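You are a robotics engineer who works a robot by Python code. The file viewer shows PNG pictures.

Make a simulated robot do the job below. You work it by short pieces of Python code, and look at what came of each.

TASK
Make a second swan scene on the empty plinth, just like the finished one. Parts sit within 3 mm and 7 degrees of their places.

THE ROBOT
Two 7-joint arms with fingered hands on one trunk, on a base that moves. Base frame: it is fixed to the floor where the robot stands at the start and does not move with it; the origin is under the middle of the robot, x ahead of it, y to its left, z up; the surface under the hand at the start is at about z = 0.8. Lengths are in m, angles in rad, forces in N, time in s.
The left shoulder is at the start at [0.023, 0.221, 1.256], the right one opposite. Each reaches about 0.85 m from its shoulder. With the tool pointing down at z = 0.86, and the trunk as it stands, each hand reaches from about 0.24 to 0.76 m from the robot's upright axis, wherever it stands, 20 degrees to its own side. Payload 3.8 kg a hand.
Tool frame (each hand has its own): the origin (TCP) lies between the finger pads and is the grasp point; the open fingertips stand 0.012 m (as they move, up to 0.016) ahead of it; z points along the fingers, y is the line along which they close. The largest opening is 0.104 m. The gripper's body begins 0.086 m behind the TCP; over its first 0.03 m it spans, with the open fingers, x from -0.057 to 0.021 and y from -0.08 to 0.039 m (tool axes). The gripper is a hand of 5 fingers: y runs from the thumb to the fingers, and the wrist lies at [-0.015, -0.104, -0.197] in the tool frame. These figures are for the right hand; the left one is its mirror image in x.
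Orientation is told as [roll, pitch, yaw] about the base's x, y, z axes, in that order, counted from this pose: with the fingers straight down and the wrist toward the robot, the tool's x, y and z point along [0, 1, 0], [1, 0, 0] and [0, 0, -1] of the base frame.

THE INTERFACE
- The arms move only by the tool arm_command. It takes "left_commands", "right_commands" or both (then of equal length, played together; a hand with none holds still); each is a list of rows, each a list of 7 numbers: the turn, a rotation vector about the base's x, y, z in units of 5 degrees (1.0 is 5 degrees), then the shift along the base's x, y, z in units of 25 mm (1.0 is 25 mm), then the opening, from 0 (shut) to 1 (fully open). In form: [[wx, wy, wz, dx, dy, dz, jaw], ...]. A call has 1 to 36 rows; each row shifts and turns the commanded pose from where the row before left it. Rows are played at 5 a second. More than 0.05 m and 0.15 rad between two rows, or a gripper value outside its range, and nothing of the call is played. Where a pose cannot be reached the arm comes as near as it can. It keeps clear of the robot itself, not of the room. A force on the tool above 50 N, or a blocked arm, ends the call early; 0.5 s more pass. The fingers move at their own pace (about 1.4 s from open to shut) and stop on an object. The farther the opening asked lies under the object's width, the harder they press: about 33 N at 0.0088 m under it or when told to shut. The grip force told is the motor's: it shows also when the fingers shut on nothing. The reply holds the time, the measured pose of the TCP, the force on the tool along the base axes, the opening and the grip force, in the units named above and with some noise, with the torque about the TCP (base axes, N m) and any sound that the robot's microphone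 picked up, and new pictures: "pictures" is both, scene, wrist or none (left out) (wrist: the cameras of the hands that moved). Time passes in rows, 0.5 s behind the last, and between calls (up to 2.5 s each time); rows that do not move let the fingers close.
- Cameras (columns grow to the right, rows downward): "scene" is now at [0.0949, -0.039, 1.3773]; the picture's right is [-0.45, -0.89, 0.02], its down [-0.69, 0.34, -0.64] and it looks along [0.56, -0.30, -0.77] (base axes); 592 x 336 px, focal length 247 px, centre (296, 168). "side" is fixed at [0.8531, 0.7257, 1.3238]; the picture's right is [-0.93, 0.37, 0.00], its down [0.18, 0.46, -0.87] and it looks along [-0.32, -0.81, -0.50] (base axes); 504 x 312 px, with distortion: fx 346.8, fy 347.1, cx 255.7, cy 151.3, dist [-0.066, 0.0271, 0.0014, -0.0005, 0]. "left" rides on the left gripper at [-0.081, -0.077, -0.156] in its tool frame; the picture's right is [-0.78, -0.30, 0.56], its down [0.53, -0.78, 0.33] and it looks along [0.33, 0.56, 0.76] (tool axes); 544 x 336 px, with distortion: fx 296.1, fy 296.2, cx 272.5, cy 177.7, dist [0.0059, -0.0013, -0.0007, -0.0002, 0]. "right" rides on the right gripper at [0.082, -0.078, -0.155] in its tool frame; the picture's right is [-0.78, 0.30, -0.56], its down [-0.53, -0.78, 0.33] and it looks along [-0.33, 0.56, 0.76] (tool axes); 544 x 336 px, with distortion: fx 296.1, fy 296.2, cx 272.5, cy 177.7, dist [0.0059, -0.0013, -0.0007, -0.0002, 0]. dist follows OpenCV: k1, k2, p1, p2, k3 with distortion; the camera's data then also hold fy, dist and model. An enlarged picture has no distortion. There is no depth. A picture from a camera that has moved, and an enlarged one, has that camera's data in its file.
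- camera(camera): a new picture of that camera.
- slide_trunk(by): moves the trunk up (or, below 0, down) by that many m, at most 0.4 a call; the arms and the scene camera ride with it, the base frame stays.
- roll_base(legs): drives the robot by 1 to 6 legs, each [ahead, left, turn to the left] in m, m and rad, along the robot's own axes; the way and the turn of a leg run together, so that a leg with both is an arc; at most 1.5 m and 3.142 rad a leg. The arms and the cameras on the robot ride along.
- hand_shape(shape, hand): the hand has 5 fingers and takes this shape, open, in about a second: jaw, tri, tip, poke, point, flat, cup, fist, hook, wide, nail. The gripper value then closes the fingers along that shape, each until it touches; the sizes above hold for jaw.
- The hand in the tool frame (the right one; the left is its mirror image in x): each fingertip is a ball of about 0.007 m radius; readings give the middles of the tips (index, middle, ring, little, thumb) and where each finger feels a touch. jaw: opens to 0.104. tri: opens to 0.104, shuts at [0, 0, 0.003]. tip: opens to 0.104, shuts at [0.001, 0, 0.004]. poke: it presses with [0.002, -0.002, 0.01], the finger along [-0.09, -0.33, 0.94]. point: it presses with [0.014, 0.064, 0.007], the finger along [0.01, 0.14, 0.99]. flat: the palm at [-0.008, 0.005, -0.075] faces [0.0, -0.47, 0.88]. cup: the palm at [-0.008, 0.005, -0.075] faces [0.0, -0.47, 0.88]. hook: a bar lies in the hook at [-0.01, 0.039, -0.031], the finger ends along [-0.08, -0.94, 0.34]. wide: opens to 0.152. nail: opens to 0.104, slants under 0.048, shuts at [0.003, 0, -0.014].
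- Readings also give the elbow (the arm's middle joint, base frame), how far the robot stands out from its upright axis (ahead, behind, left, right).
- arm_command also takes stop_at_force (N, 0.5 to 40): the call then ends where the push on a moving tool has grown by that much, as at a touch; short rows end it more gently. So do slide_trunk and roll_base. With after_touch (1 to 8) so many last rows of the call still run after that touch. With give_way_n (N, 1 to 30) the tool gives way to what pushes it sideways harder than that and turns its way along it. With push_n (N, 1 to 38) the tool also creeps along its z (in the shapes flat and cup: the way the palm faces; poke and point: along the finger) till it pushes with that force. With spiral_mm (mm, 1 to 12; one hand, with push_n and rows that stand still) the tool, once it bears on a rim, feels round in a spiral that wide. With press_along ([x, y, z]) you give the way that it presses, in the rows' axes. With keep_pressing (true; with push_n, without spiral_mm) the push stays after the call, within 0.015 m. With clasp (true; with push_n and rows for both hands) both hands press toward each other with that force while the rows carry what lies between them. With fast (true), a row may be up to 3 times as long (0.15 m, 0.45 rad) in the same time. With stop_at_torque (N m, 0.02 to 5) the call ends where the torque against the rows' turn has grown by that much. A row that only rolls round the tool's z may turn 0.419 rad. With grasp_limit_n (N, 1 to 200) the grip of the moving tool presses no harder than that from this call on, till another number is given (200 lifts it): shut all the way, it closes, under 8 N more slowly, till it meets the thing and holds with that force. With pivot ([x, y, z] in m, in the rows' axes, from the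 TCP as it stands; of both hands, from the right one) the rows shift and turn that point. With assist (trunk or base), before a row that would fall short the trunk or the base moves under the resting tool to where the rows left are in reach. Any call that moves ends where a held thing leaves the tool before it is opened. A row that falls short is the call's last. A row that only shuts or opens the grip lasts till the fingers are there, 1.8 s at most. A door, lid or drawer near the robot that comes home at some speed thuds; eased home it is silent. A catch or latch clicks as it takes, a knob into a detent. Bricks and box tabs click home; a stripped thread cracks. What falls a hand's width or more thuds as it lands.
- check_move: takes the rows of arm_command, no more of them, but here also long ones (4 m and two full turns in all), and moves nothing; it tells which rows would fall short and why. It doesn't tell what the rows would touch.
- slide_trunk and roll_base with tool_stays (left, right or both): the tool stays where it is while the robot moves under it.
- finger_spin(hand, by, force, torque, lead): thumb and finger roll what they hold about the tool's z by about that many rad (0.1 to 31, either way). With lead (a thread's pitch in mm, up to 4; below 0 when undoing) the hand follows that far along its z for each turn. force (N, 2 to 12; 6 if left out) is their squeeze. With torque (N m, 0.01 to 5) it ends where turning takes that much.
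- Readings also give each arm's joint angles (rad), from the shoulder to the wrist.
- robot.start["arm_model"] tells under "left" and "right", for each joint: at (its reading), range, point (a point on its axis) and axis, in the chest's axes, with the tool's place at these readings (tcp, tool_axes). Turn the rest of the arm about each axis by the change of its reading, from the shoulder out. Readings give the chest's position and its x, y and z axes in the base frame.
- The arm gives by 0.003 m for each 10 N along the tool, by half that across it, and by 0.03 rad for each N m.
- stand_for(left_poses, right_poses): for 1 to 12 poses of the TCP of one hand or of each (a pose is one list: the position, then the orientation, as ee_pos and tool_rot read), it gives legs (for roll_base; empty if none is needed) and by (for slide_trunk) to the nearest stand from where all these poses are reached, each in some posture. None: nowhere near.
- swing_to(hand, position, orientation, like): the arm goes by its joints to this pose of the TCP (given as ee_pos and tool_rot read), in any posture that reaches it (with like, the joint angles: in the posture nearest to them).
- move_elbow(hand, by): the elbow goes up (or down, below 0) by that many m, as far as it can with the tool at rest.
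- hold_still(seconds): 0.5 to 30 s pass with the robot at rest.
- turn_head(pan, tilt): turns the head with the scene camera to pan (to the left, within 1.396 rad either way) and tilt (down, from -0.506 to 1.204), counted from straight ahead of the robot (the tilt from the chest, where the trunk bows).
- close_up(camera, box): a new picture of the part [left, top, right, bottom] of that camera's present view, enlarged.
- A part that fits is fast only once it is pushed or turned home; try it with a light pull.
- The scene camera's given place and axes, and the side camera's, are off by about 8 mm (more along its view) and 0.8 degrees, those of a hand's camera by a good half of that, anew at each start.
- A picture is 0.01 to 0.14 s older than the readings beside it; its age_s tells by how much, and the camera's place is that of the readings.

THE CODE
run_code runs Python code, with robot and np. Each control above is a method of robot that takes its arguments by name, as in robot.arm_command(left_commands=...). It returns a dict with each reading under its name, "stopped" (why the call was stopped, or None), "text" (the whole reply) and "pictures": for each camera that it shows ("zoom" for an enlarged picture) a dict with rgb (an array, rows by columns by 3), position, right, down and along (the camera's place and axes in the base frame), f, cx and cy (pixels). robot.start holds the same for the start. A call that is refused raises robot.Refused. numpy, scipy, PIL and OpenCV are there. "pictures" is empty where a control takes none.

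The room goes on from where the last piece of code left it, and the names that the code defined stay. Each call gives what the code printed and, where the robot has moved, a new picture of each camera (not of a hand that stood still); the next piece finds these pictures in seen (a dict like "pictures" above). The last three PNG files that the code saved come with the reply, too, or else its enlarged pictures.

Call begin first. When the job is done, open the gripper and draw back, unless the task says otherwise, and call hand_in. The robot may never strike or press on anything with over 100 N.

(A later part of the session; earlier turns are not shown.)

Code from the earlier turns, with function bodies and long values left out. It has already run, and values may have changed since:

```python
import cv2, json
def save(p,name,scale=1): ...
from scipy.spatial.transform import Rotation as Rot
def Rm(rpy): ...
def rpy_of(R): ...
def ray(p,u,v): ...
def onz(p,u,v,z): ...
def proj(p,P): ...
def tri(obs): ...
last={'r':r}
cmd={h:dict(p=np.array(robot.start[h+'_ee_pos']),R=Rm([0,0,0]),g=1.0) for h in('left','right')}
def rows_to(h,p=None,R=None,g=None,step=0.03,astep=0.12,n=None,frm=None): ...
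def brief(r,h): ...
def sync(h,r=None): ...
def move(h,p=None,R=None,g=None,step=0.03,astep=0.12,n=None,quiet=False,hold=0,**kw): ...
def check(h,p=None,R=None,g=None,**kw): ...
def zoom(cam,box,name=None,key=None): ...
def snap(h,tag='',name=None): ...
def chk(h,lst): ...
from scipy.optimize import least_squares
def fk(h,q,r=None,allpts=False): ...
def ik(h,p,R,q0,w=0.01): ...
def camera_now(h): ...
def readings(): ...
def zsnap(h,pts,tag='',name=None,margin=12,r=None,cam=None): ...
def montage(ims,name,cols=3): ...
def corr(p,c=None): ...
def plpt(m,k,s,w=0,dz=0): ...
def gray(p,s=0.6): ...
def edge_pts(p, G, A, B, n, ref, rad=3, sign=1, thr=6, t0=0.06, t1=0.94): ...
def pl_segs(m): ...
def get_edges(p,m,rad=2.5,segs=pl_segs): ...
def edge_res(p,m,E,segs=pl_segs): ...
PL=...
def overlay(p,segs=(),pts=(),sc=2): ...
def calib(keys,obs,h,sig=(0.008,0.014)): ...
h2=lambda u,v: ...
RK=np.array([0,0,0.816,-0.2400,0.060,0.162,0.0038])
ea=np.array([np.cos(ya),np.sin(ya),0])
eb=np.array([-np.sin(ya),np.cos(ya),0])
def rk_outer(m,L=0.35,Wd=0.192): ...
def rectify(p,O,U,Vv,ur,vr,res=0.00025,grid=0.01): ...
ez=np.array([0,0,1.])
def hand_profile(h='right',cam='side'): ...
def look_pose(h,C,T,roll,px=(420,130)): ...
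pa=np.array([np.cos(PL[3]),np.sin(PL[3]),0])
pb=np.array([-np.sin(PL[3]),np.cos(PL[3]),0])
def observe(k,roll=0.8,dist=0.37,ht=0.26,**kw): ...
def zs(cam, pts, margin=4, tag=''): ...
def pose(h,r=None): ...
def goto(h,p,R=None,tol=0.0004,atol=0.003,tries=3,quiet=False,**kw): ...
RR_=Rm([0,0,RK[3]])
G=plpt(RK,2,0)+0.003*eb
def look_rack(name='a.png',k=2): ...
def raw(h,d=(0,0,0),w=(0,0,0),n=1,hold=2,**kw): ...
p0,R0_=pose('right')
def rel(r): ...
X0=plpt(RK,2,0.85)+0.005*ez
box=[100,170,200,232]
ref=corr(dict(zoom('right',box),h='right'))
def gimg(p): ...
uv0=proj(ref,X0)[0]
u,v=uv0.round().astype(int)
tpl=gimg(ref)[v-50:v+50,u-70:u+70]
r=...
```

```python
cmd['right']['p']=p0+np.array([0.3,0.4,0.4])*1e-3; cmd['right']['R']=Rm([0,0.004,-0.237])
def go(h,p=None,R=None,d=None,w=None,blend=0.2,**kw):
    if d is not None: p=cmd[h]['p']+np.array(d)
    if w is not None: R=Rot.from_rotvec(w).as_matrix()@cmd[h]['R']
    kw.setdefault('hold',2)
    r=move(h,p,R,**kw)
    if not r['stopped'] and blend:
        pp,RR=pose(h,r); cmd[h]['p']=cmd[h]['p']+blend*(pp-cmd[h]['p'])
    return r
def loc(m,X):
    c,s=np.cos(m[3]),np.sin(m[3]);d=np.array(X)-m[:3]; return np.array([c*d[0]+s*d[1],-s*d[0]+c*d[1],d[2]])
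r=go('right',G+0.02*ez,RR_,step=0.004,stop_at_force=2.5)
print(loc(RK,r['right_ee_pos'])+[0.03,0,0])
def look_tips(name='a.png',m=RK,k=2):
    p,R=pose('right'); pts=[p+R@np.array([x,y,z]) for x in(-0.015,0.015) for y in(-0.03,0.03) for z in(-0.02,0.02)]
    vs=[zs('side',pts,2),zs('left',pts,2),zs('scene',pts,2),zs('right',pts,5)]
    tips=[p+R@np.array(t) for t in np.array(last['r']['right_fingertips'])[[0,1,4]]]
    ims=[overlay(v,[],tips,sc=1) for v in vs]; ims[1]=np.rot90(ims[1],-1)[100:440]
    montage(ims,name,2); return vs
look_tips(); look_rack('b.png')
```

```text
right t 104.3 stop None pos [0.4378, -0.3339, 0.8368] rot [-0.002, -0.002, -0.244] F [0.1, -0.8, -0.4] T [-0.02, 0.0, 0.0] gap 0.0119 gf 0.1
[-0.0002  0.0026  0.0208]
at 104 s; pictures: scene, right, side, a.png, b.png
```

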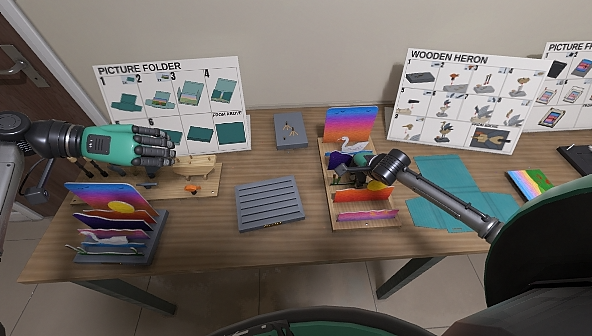

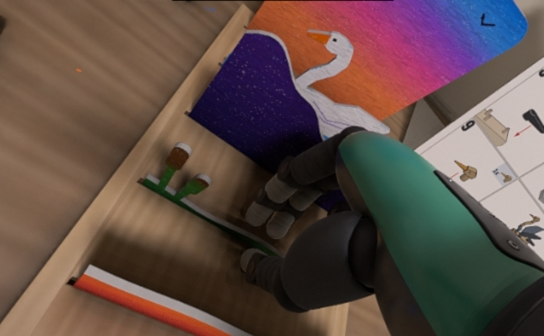

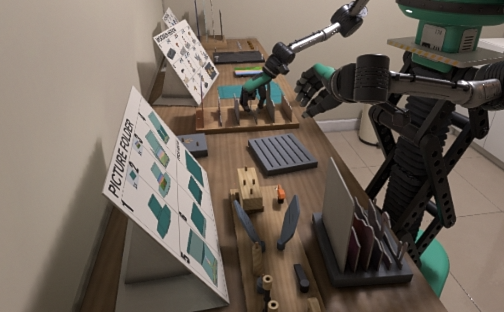

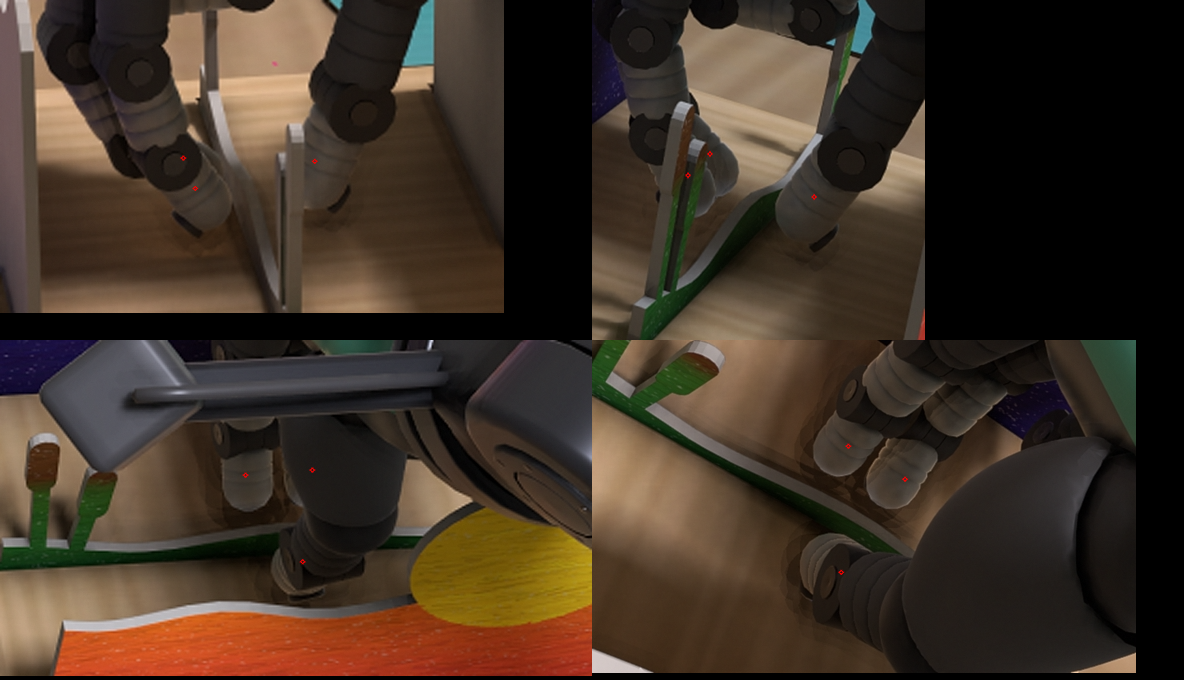

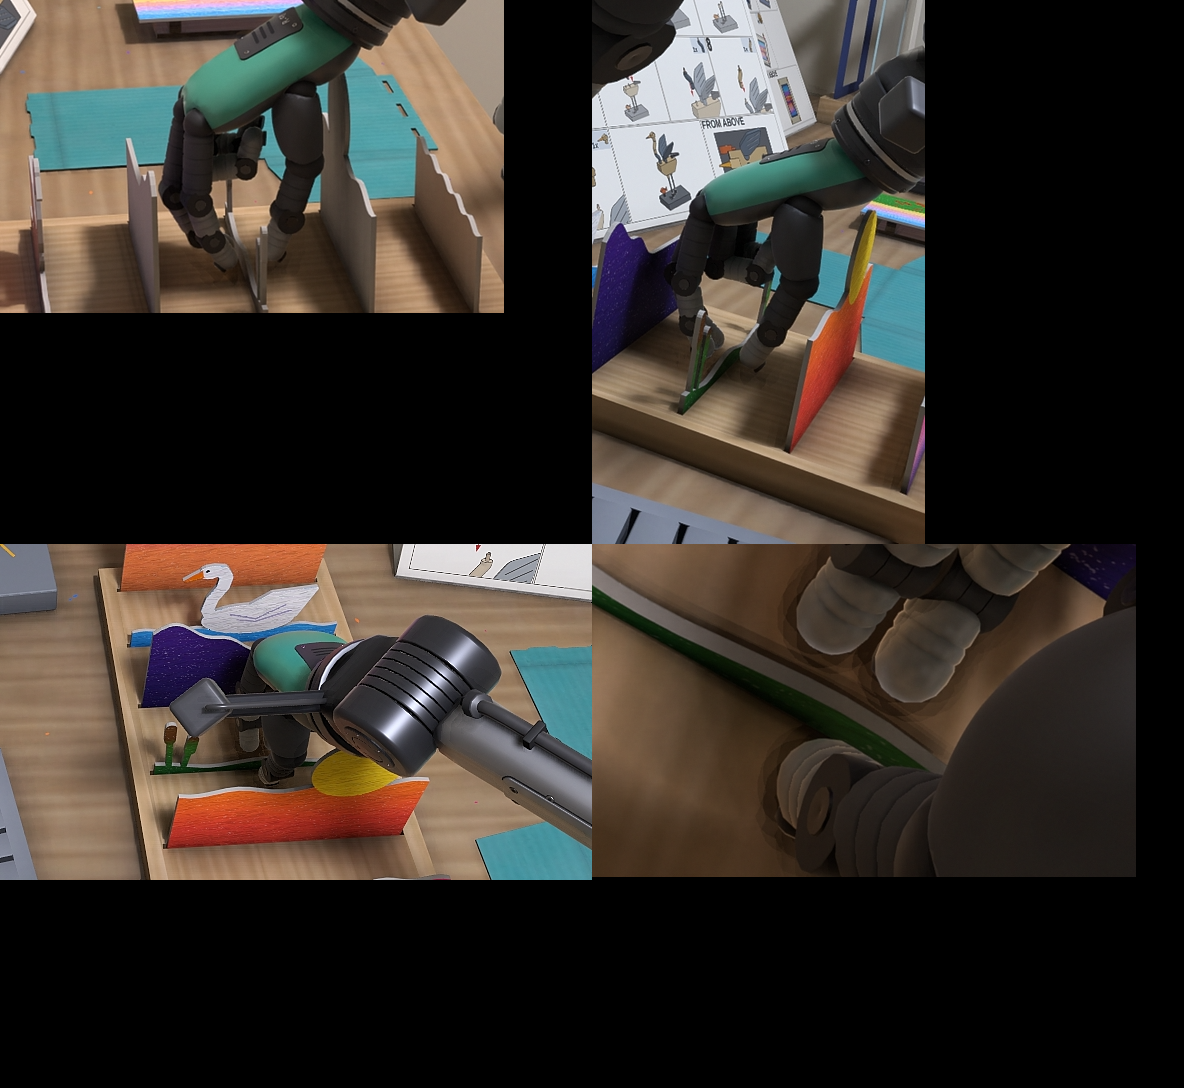

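```python
r=go('right',G+0.009*ez,step=0.0007,stop_at_force=2.0)
print(loc(RK,r['right_ee_pos'])+[0.03,0,0]); print(r['text'])
look_tips(); look_rack('b.png')
```

```text
right t 106.4 stop stopped in row 8 (right hand): the force on the tool changed by as much as was asked; the commanded pose now lies on the row's line, as far along as the tool got pos [0.4381, -0.3343, 0.8324] rot [-0.002, 0.0, -0.244] F [0.8, 0.4, 0.6] T [0.02, 0.02, -0.02] gap 0.012 gf 0.0
[0.0002 0.0023 0.0164]
time_s: 106.4
left_ee_pos: [0.4998, 0.1371, 1.035]
left_tool_rot: [0.685, -0.307, -2.239]
left_wrist_force: [-0.7, -0.2, -0.5]
left_wrist_torque: [-0.01, -0.02, 0.0]
left_finger_gap: 0.0108
left_grip_force: 0.0
left_shape: jaw
left_fingertips: [[-0.0061, 0.0124, 0.0034], [0.0113, 0.012, 0.0036], [0.0277, 0.0129, 0.0], [0.0424, 0.0144, -0.012], [0.0014, -0.0129, 0.0032]]
left_joint angles: [0.557, 0.426, -0.215, 1.302, 1.644, -1.66, -2.098]
left_elbow: [0.1756, 0.3335, 1.1123]
right_ee_pos: [0.4381, -0.3343, 0.8324]
right_tool_rot: [-0.002, 0.0, -0.244]
right_wrist_force: [0.8, 0.4, 0.6]
right_wrist_torque: [0.02, 0.02, -0.02]
right_finger_gap: 0.012
right_grip_force: 0.0
right_shape: tri
right_fingertips: [[0.0092, 0.0141, 0.0042], [-0.0094, 0.0146, 0.0042], [-0.0251, -0.0078, -0.0552], [-0.036, -0.008, -0.062], [0.0002, -0.016, 0.0029]]
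right_touch: [-, -, -, -, [0.0041, -0.0175, 0.0122]]
right_joint angles: [-0.059, 0.744, -0.319, 1.721, 0.236, -0.895, 0.775]
right_elbow: [0.0251, -0.4121, 1.1077]
right joints allow a turn about the tool's z of: [2.967, -3.142]
trunk travel left (down, up): [-0.399, 0.057]
robot x, y, heading: [-0.0025, -0.0018, 0.001]
stands out: [0.55, 0.316, 0.4, 0.489]
chest position: [-0.0268, 0.0005, 1.3298]
chest axes: [[1.0, 0.0, -0.0098], [0.0, 1.0, 0.0], [0.0098, 0.0, 1.0]]
head pan, tilt: [-0.302, 0.899]
stopped in row 8 (right hand): the force on the tool changed by as much as was asked; the commanded pose now lies on the row's line, as far along as the tool got
at 106 s; pictures: scene, right, side, a.png, b.png
```

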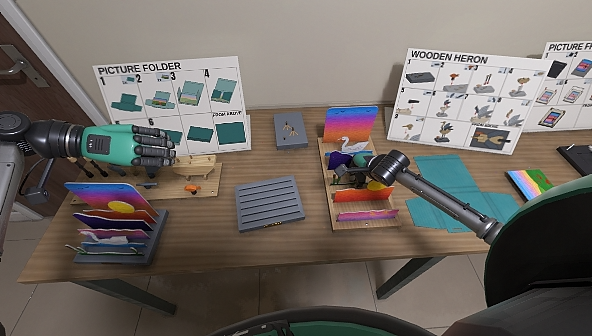

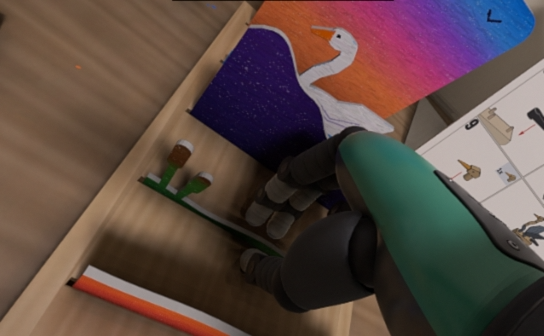

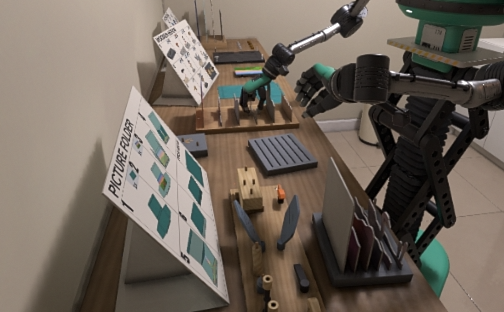

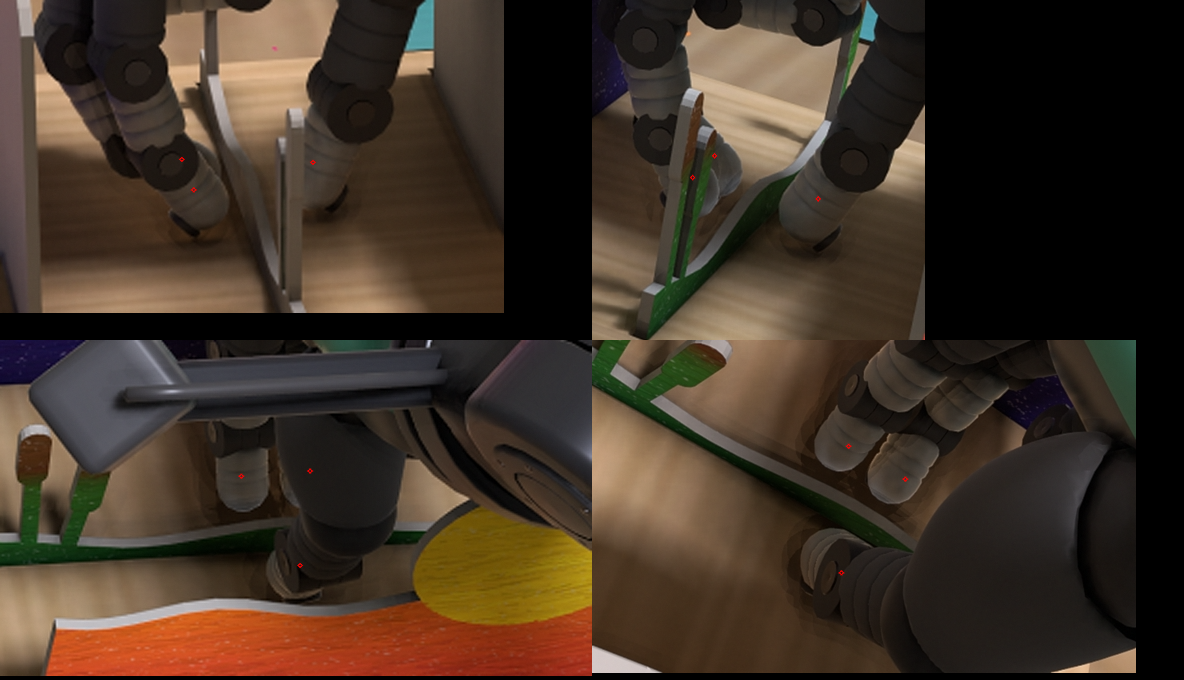

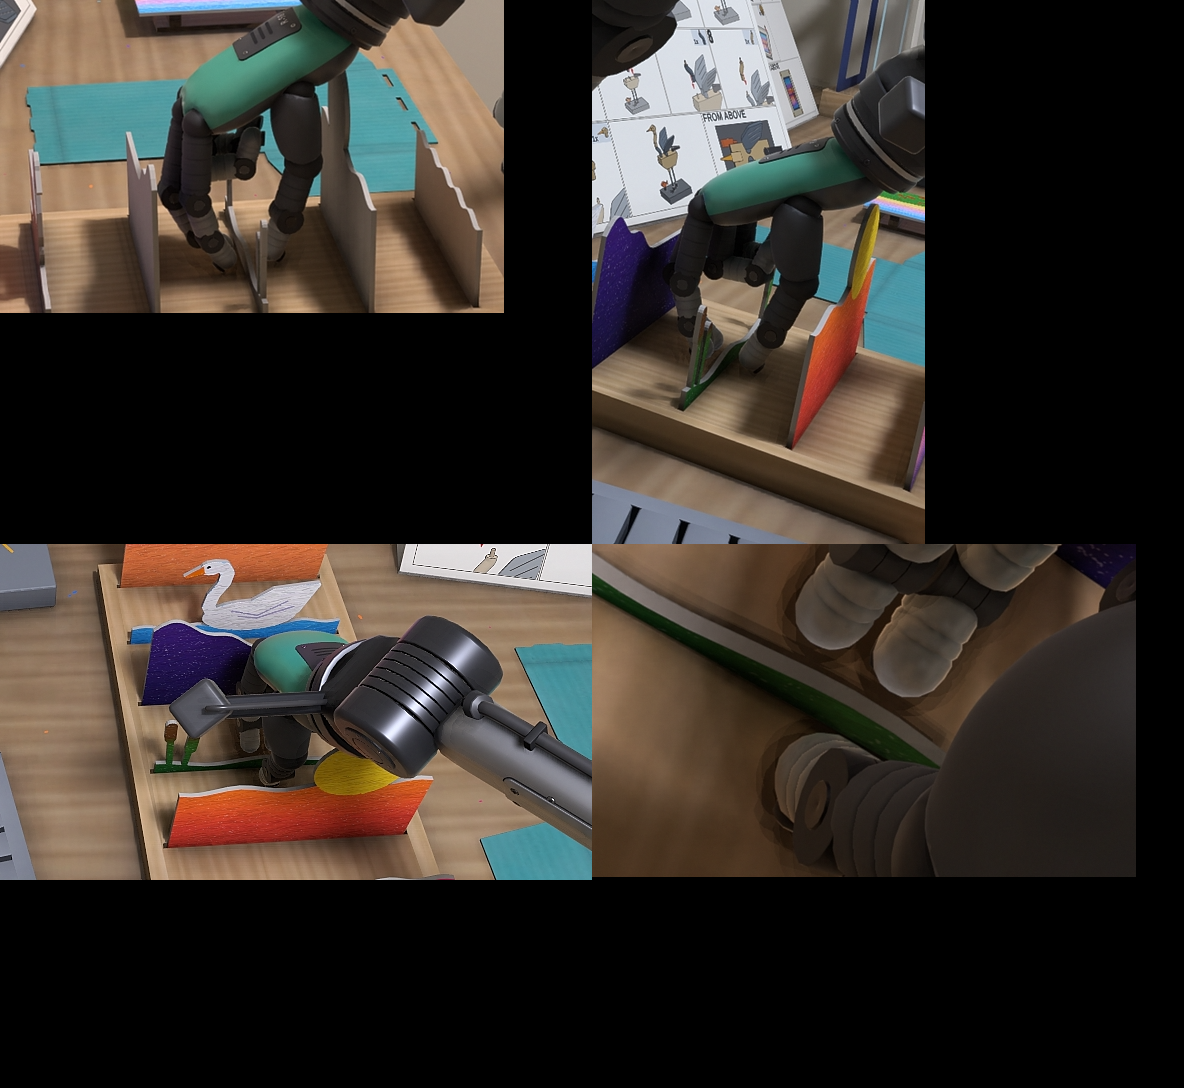

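```python
BOX=[110,120,300,280]
before=corr(dict(zoom('right',BOX),h='right'))
r=move('right',g=0.0,hold=3,grasp_limit_n=12); print(r['right_fingertips'],r.get('right_touch'))
after=corr(dict(zoom('right',BOX),h='right'))
montage([before['rgb'],after['rgb']],'b.png',2)
look_tips();
```

```text
right t 108.1 stop None pos [0.4386, -0.3355, 0.8318] rot [-0.002, -0.002, -0.244] F [0.9, -0.6, 1.0] T [-0.03, -0.01, -0.01] gap 0.0 gf 11.8
[[0.0095, 0.0059, 0.0045], [-0.0091, 0.0066, 0.0036], [-0.0257, -0.0071, -0.0621], [-0.0363, -0.0074, -0.0678], [0.0002, -0.0066, 0.0035]] [[0.0091, 0.0007, 0.0042], [-0.0094, 0.0009, 0.0042], None, None, [-0.0005, -0.0022, 0.0022]]
at 108 s; pictures: scene, right, side, b.png, a.png
```

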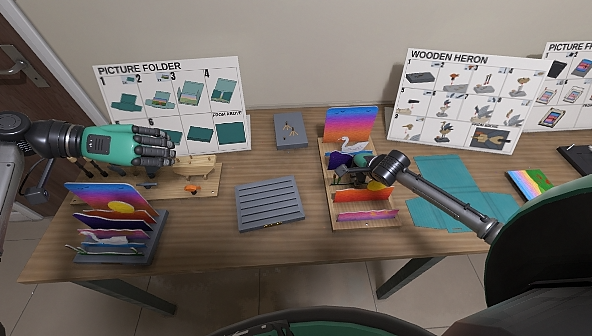

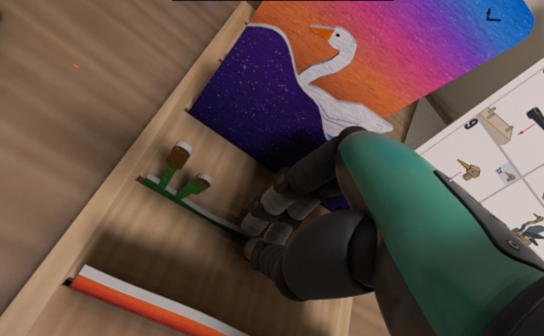

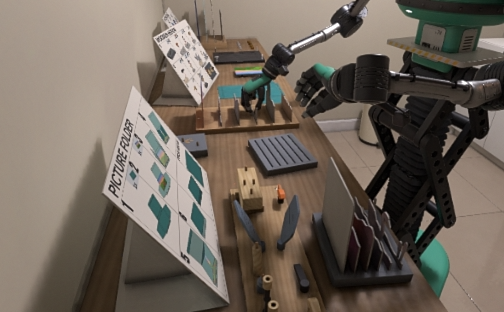

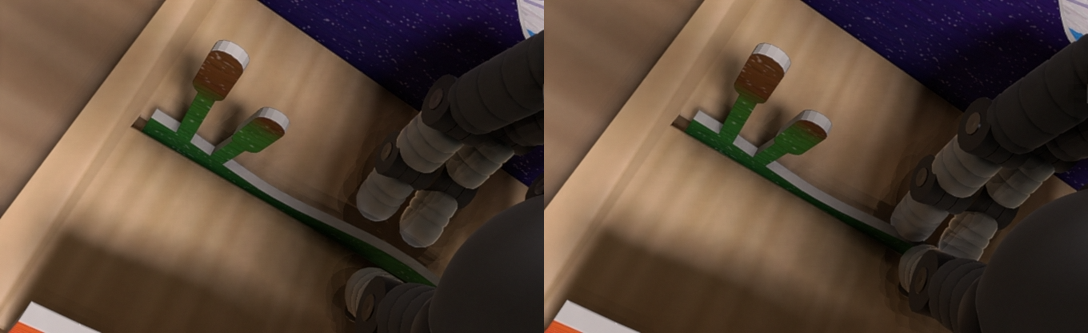

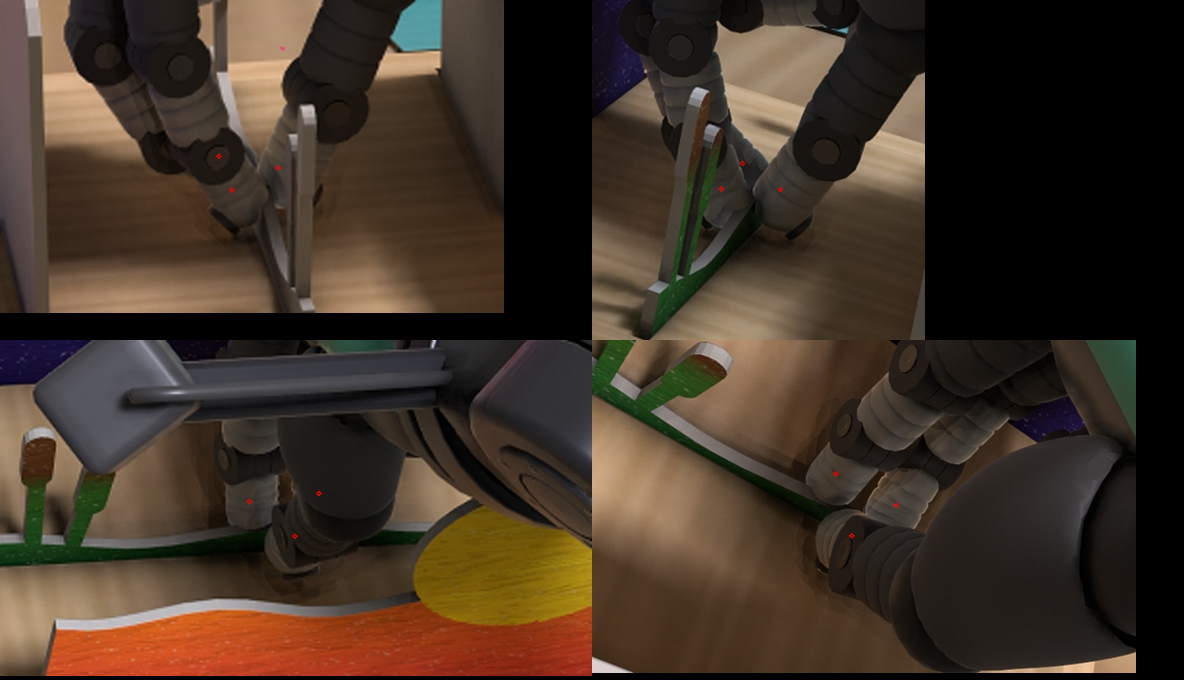

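```python
cmd['right']['p']=np.array([0.4383,-0.3347,0.8322])
r=go('right',d=[0,0,0.006],step=0.001); print(r['right_fingertips'],r.get('right_touch'))
a2=corr(dict(zoom('right',BOX),h='right'))
montage([after['rgb'],a2['rgb']],'b.png',2)
look_tips();
```

```text
right t 109.8 stop None pos [0.4386, -0.3347, 0.8391] rot [-0.004, -0.002, -0.244] F [0.7, -0.1, -0.5] T [-0.01, 0.03, -0.01] gap 0.0 gf 12.1
[[0.0095, 0.0059, 0.0045], [-0.0091, 0.0066, 0.0036], [-0.0253, -0.0047, -0.0644], [-0.0371, -0.0059, -0.0709], [0.0002, -0.0066, 0.0035]] [[0.0089, 0.0013, 0.0039], [-0.0093, 0.0005, 0.003], None, None, [-0.001, -0.0016, 0.003]]
at 110 s; pictures: scene, right, side, b.png, a.png
```

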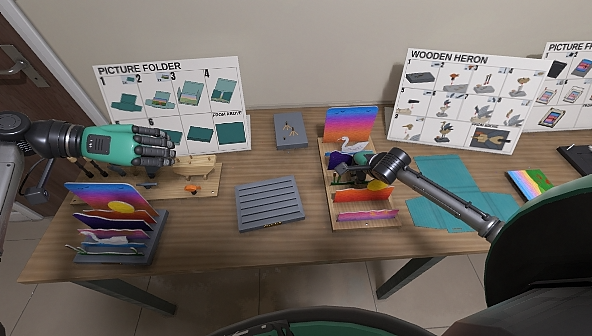

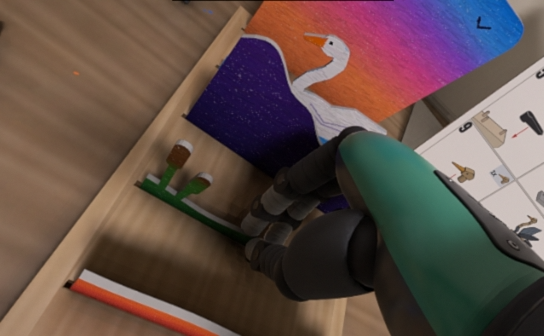

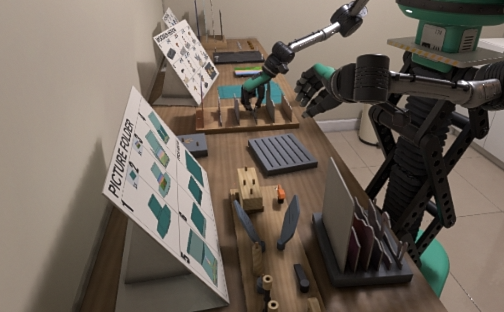

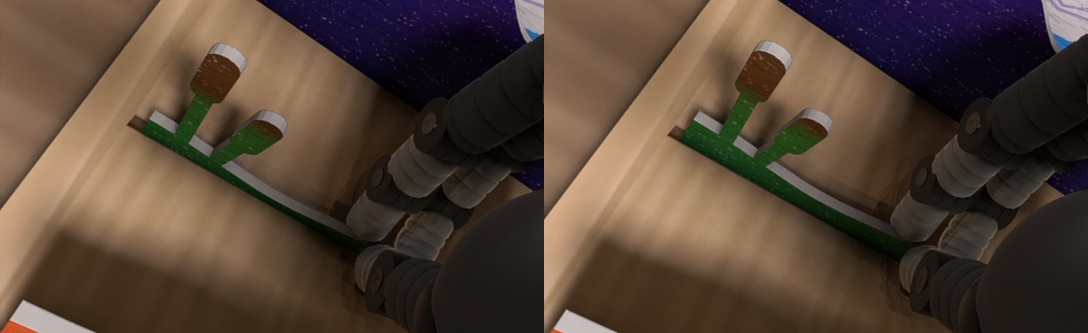

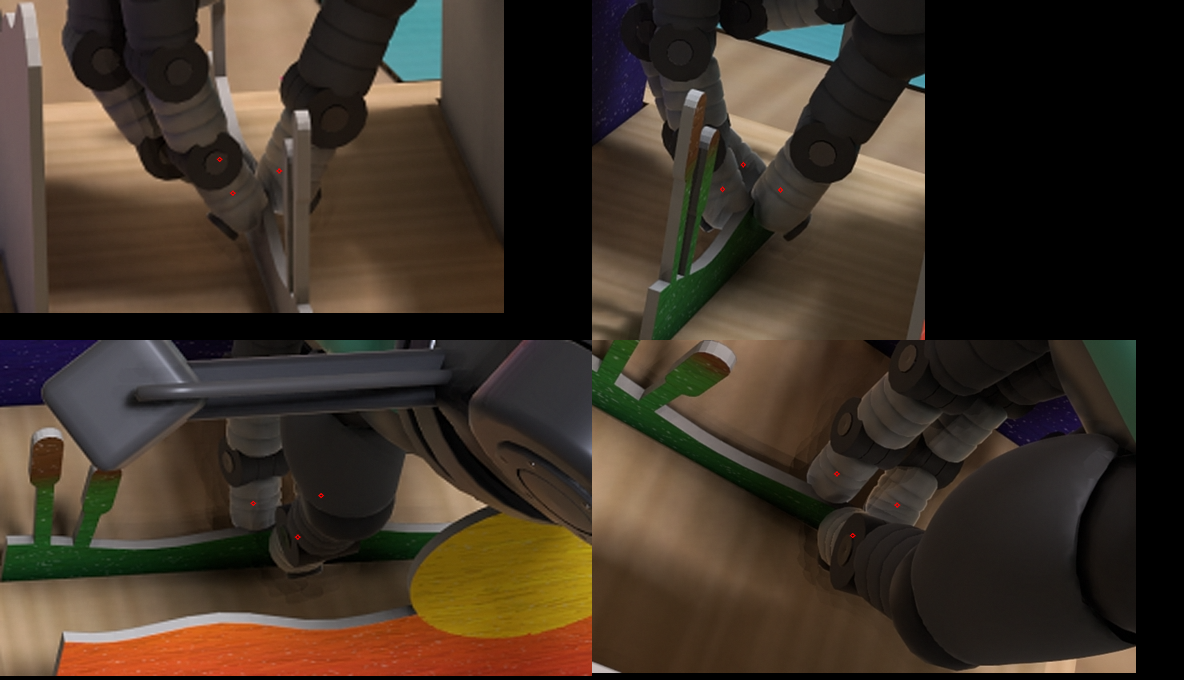

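```python
ims=[a2['rgb']]
for i in range(3):
    r=go('right',d=[0,0,0.004],step=0.001); print(r['right_fingertips'],r.get('right_touch'))
    ims.append(zoom('right',BOX)['rgb'])
montage(ims,'b.png',2)
look_tips();
```

```text
right t 111.1 stop None pos [0.4386, -0.3337, 0.8416] rot [-0.004, -0.002, -0.244] F [0.5, -0.6, -0.1] T [0.01, 0.0, 0.01] gap 0.0 gf 12.2
[[0.0095, 0.0059, 0.0045], [-0.0091, 0.0066, 0.0036], [-0.0253, -0.0047, -0.0644], [-0.0371, -0.0059, -0.0709], [0.0002, -0.0066, 0.0035]] [[0.0094, 0.0009, 0.0045], [-0.0091, 0.0009, 0.0039], None, None, [0.0006, -0.001, 0.0037]]
right t 112.4 stop None pos [0.4371, -0.3343, 0.8473] rot [-0.004, -0.002, -0.244] F [0.9, 0.0, -0.1] T [0.01, -0.03, -0.04] gap 0.0 gf 11.7
[[0.0095, 0.0059, 0.0045], [-0.0091, 0.0066, 0.0036], [-0.0253, -0.0047, -0.0644], [-0.0371, -0.0059, -0.0709], [0.0002, -0.0066, 0.0035]] [[0.0095, 0.0012, 0.0041], [-0.0094, 0.0007, 0.0045], None, None, [0.0007, -0.0022, 0.0036]]
right t 113.7 stop None pos [0.4386, -0.3336, 0.85] rot [-0.002, -0.002, -0.244] F [-0.3, -0.5, -0.7] T [0.01, -0.02, -0.01] gap 0.0 gf 12.1
[[0.0093, 0.0046, 0.0042], [-0.0091, 0.0066, 0.0036], [-0.0253, -0.0047, -0.0644], [-0.0371, -0.0059, -0.0709], [0.0002, -0.0066, 0.0035]] [[0.0085, 0.0005, 0.0034], [-0.0098, 0.0004, 0.0025], None, None, [-0.0001, -0.0019, 0.0039]]
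at 114 s; pictures: scene, right, side, b.png, a.png
```

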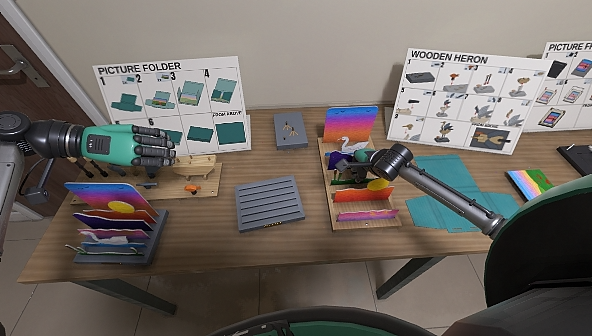

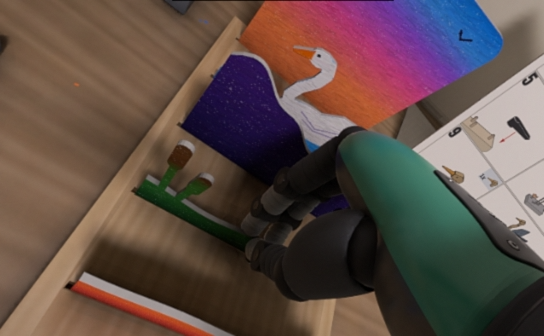

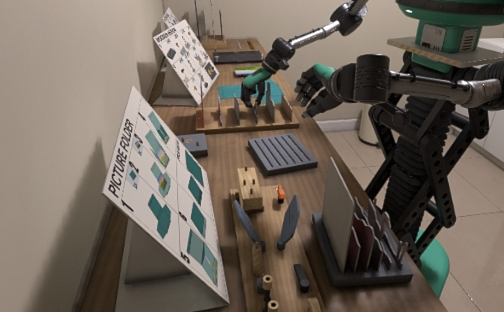

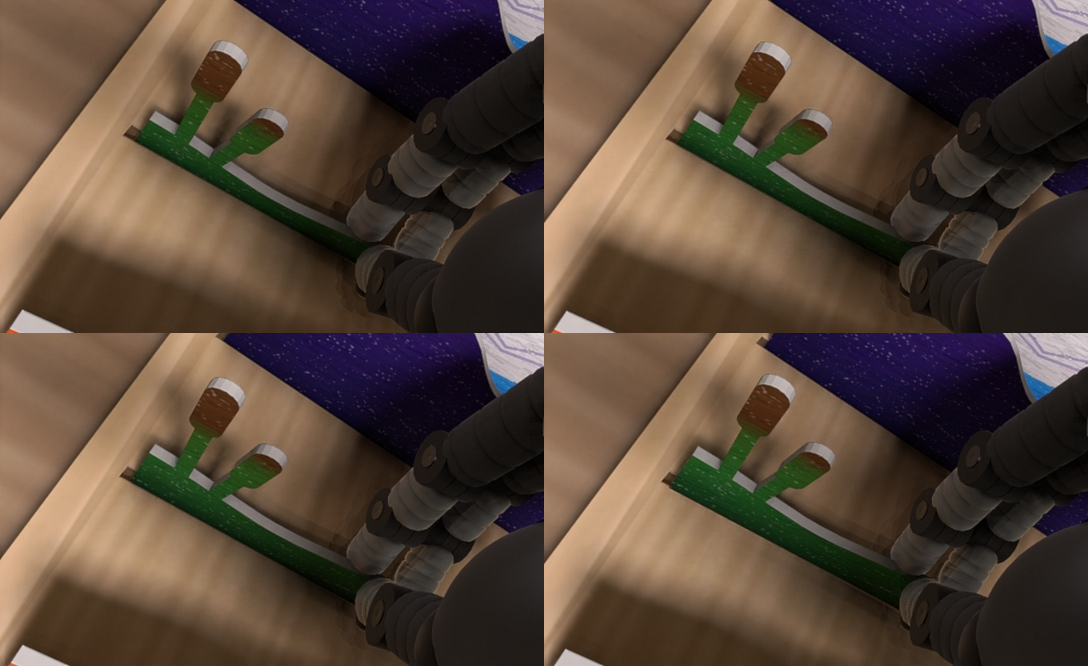

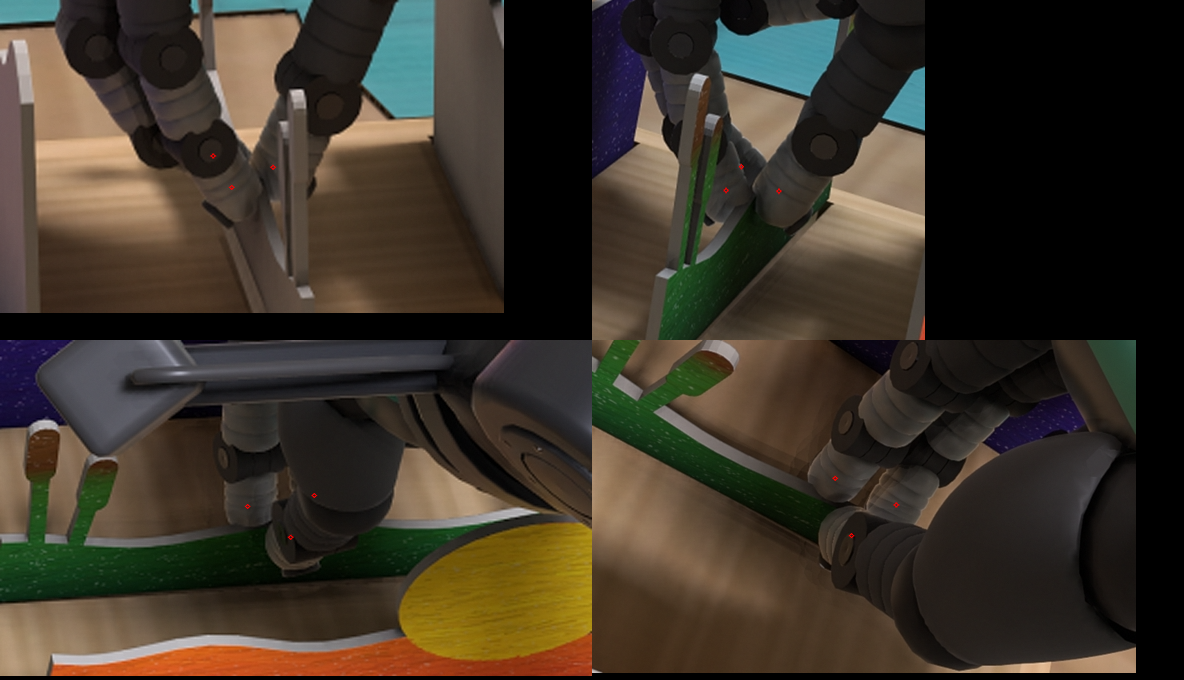

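```python
RP=Rm([0,0,PL[3]])
r=go('right',d=[0,0,0.125],step=0.01)
T0=plpt(PL,0,0)+0.003*pb
r=go('right',T0+0.15*ez,RP,step=0.02)
r=go('right',T0+0.04*ez,RP,step=0.01); print(loc(PL,r['right_ee_pos']),r['right_joint angles'])
def look_slot(k,name='a.png',hgt=0.03):
    L=plpt(PL,k,1);Rr=plpt(PL,k,-1)
    box=lambda c:[c+a*pa+b*pb+z*ez for a in(-0.008,0.008) for b in(-0.008,0.008) for z in(-0.002,hgt)]
    vs=dict(l=zs('left',box(L)+box(Rr),2),r=zs('right',box(L),3),s=zs('scene',box(L)+box(Rr),2),d=zs('side',box(L)+box(Rr),2))
    montage([vs[k_]['rgb'] for k_ in 'lrsd'],name,2); return vs
vs=look_slot(0)
```

```text
right t 116.9 stop None pos [0.4381, -0.3332, 0.9755] rot [-0.004, -0.002, -0.244] F [0.6, 0.3, 0.2] T [0.03, 0.04, 0.02] gap 0.0 gf 11.9
right t 120.5 stop None pos [0.4037, -0.0579, 0.969] rot [0.0, 0.0, -0.075] F [0.1, -0.2, 0.2] T [0.01, 0.02, 0.0] gap 0.0 gf 12.1
right t 123.4 stop None pos [0.4035, -0.0551, 0.8564] rot [0.0, 0.0, -0.075] F [-0.3, 0.0, 0.3] T [-0.01, 0.01, 0.01] gap 0.0 gf 12.5
[-0.0562  0.0039  0.0383] [0.185, 0.387, -0.853, 1.829, -0.154, -1.281, 1.019]
at 123 s; pictures: scene, right, side, a.png
```

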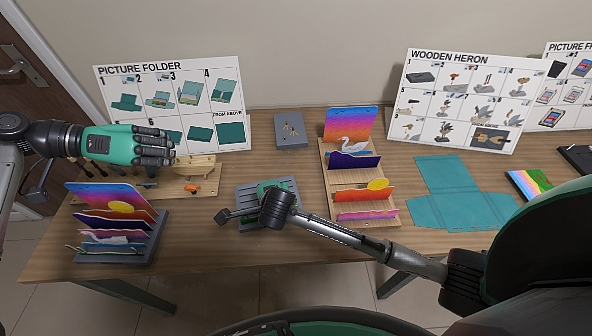

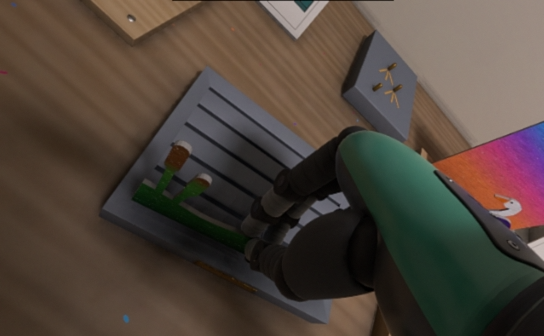

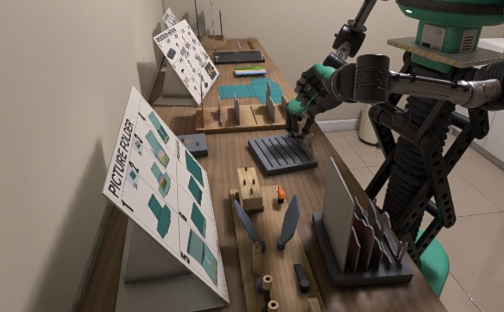

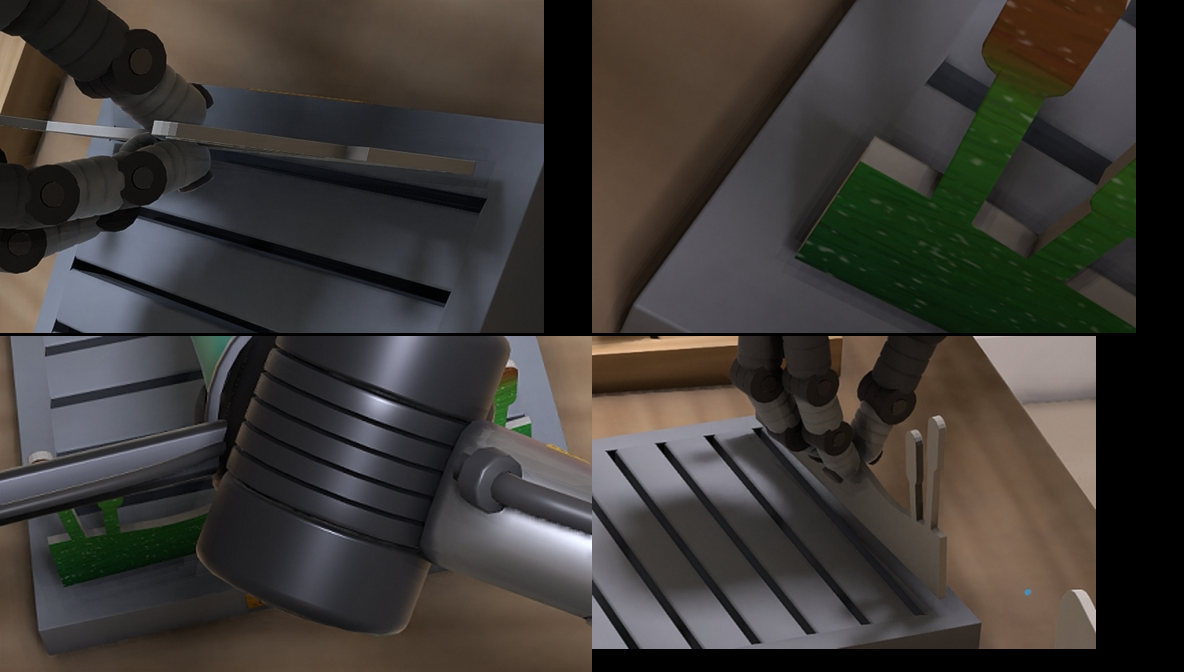

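```python
def plate_box(p,R,u0=0.003,zb=0.0275,zt=0.0075):
    # plate of 160 mm in the tool frame, centre u0 to the right of the TCP
    f=lambda x,y,z:p+R@np.array([x-u0,y,z]); S=[]
    for y in(-0.0015,0.0015):
        C=[f(0.08,y,zt),f(0.08,y,zb),f(-0.08,y,zb),f(-0.08,y,zt)]
        S+=[(C[i],C[i+1]) for i in range(3)]
    return S
p,R=pose('right')
vs['rf']=zs('right',[plpt(PL,-1,1.2),plpt(PL,6,1.2),plpt(PL,0,0)],5)
montage([overlay(vs[k],[s[:2] for s in pl_segs(PL)]+plate_box(p,R),sc=1) for k in('l','rf','s','d')],'a.png',2)
for k in('l','rf'): print(loc(PL,vs[k]['position']))
```

```text
[-0.0508  0.3735  0.2597]
[-0.1285  0.0821  0.1953]
at 123 s; pictures: a.png
```

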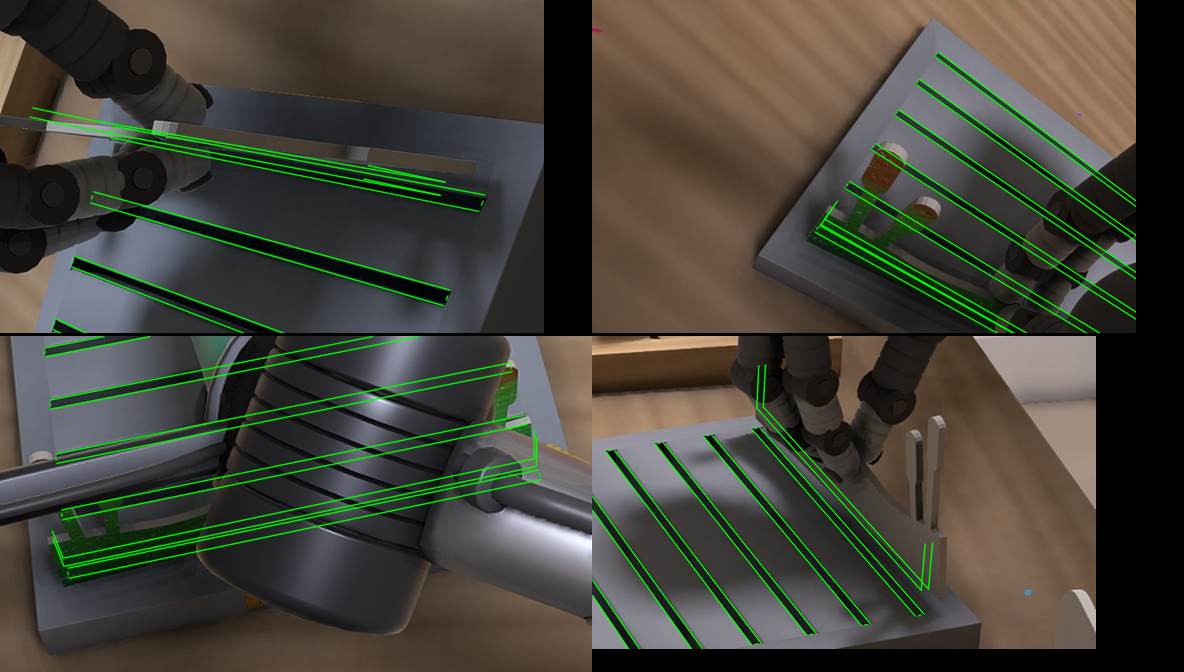

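```python
r=go('right',w=[0,0,-0.06],d=0.0005*pa,n=3)
def refine(v,m=None,segs=pl_segs,rad=3.0,its=3,sig=(0.001,0.002),use=None,verbose=False):
    # correct one view's pose on the plinth's visible slot edges
    m=PL if m is None else m; c=np.zeros(6)
    sg=segs if use is None else (lambda mm:[s for j,s in enumerate(segs(mm)) if j//4 in use])
    for it in range(its):
        E=get_edges(corr(v,c),m,rad=rad,segs=sg)
        if len(E)<8: print('few edges'); return v
        s=least_squares(lambda c:np.r_[edge_res(corr(v,c),m,E,sg),c[:3]/sig[0]*.5,c[3:]/sig[1]*.5],c,x_scale=0.001,loss='cauchy',f_scale=0.4); c=s.x
    if verbose: print('refine',(c*1000).round(1),len(E),np.median(np.abs(s.fun)).round(2))
    return corr(v,c)
def ticks(im,step=50):
    im=im.copy()
    for x in range(0,im.shape[1],step): cv2.line(im,(x,0),(x,6),(255,255,0),1); cv2.putText(im,str(x),(x+2,16),0,0.35,(255,255,0),1)
    for y in range(0,im.shape[0],step): cv2.line(im,(0,y),(6,y),(255,255,0),1); cv2.putText(im,str(y),(8,y+4),0,0.35,(255,255,0),1)
    return im
def bright(im,g=0.7): return (255*(im/255.)**g).astype(np.uint8)
def ends(k,hgt=0.035,name='a.png'):
    L=plpt(PL,k,1);Rr=plpt(PL,k,-1)
    box=lambda c:[c+a*pa+b*pb+z*ez for a in(-0.008,0.008) for b in(-0.006,0.006) for z in(-0.002,hgt)]
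    vs=[zs('left',box(L),2),zs('left',box(Rr)+[Rr+0.07*ez],2),zs('right',box(L),2),zs('side',box(L),2),zs('scene',box(L),2),zs('scene',box(Rr),2)]
    ims=[np.pad(bright(v['rgb']),((0,340-v['rgb'].shape[0]),(0,600-v['rgb'].shape[1]),(0,0))) for v in vs]
    montage(ims,name,2); return vs
vs=ends(0)
```

```text
right t 124.6 stop None pos [0.4038, -0.0549, 0.8569] rot [0.001, -0.001, -0.139] F [0.4, 0.2, -0.2] T [0.08, 0.0, 0.01] gap 0.0 gf 12.0
at 125 s; pictures: scene, right, side, a.png
```

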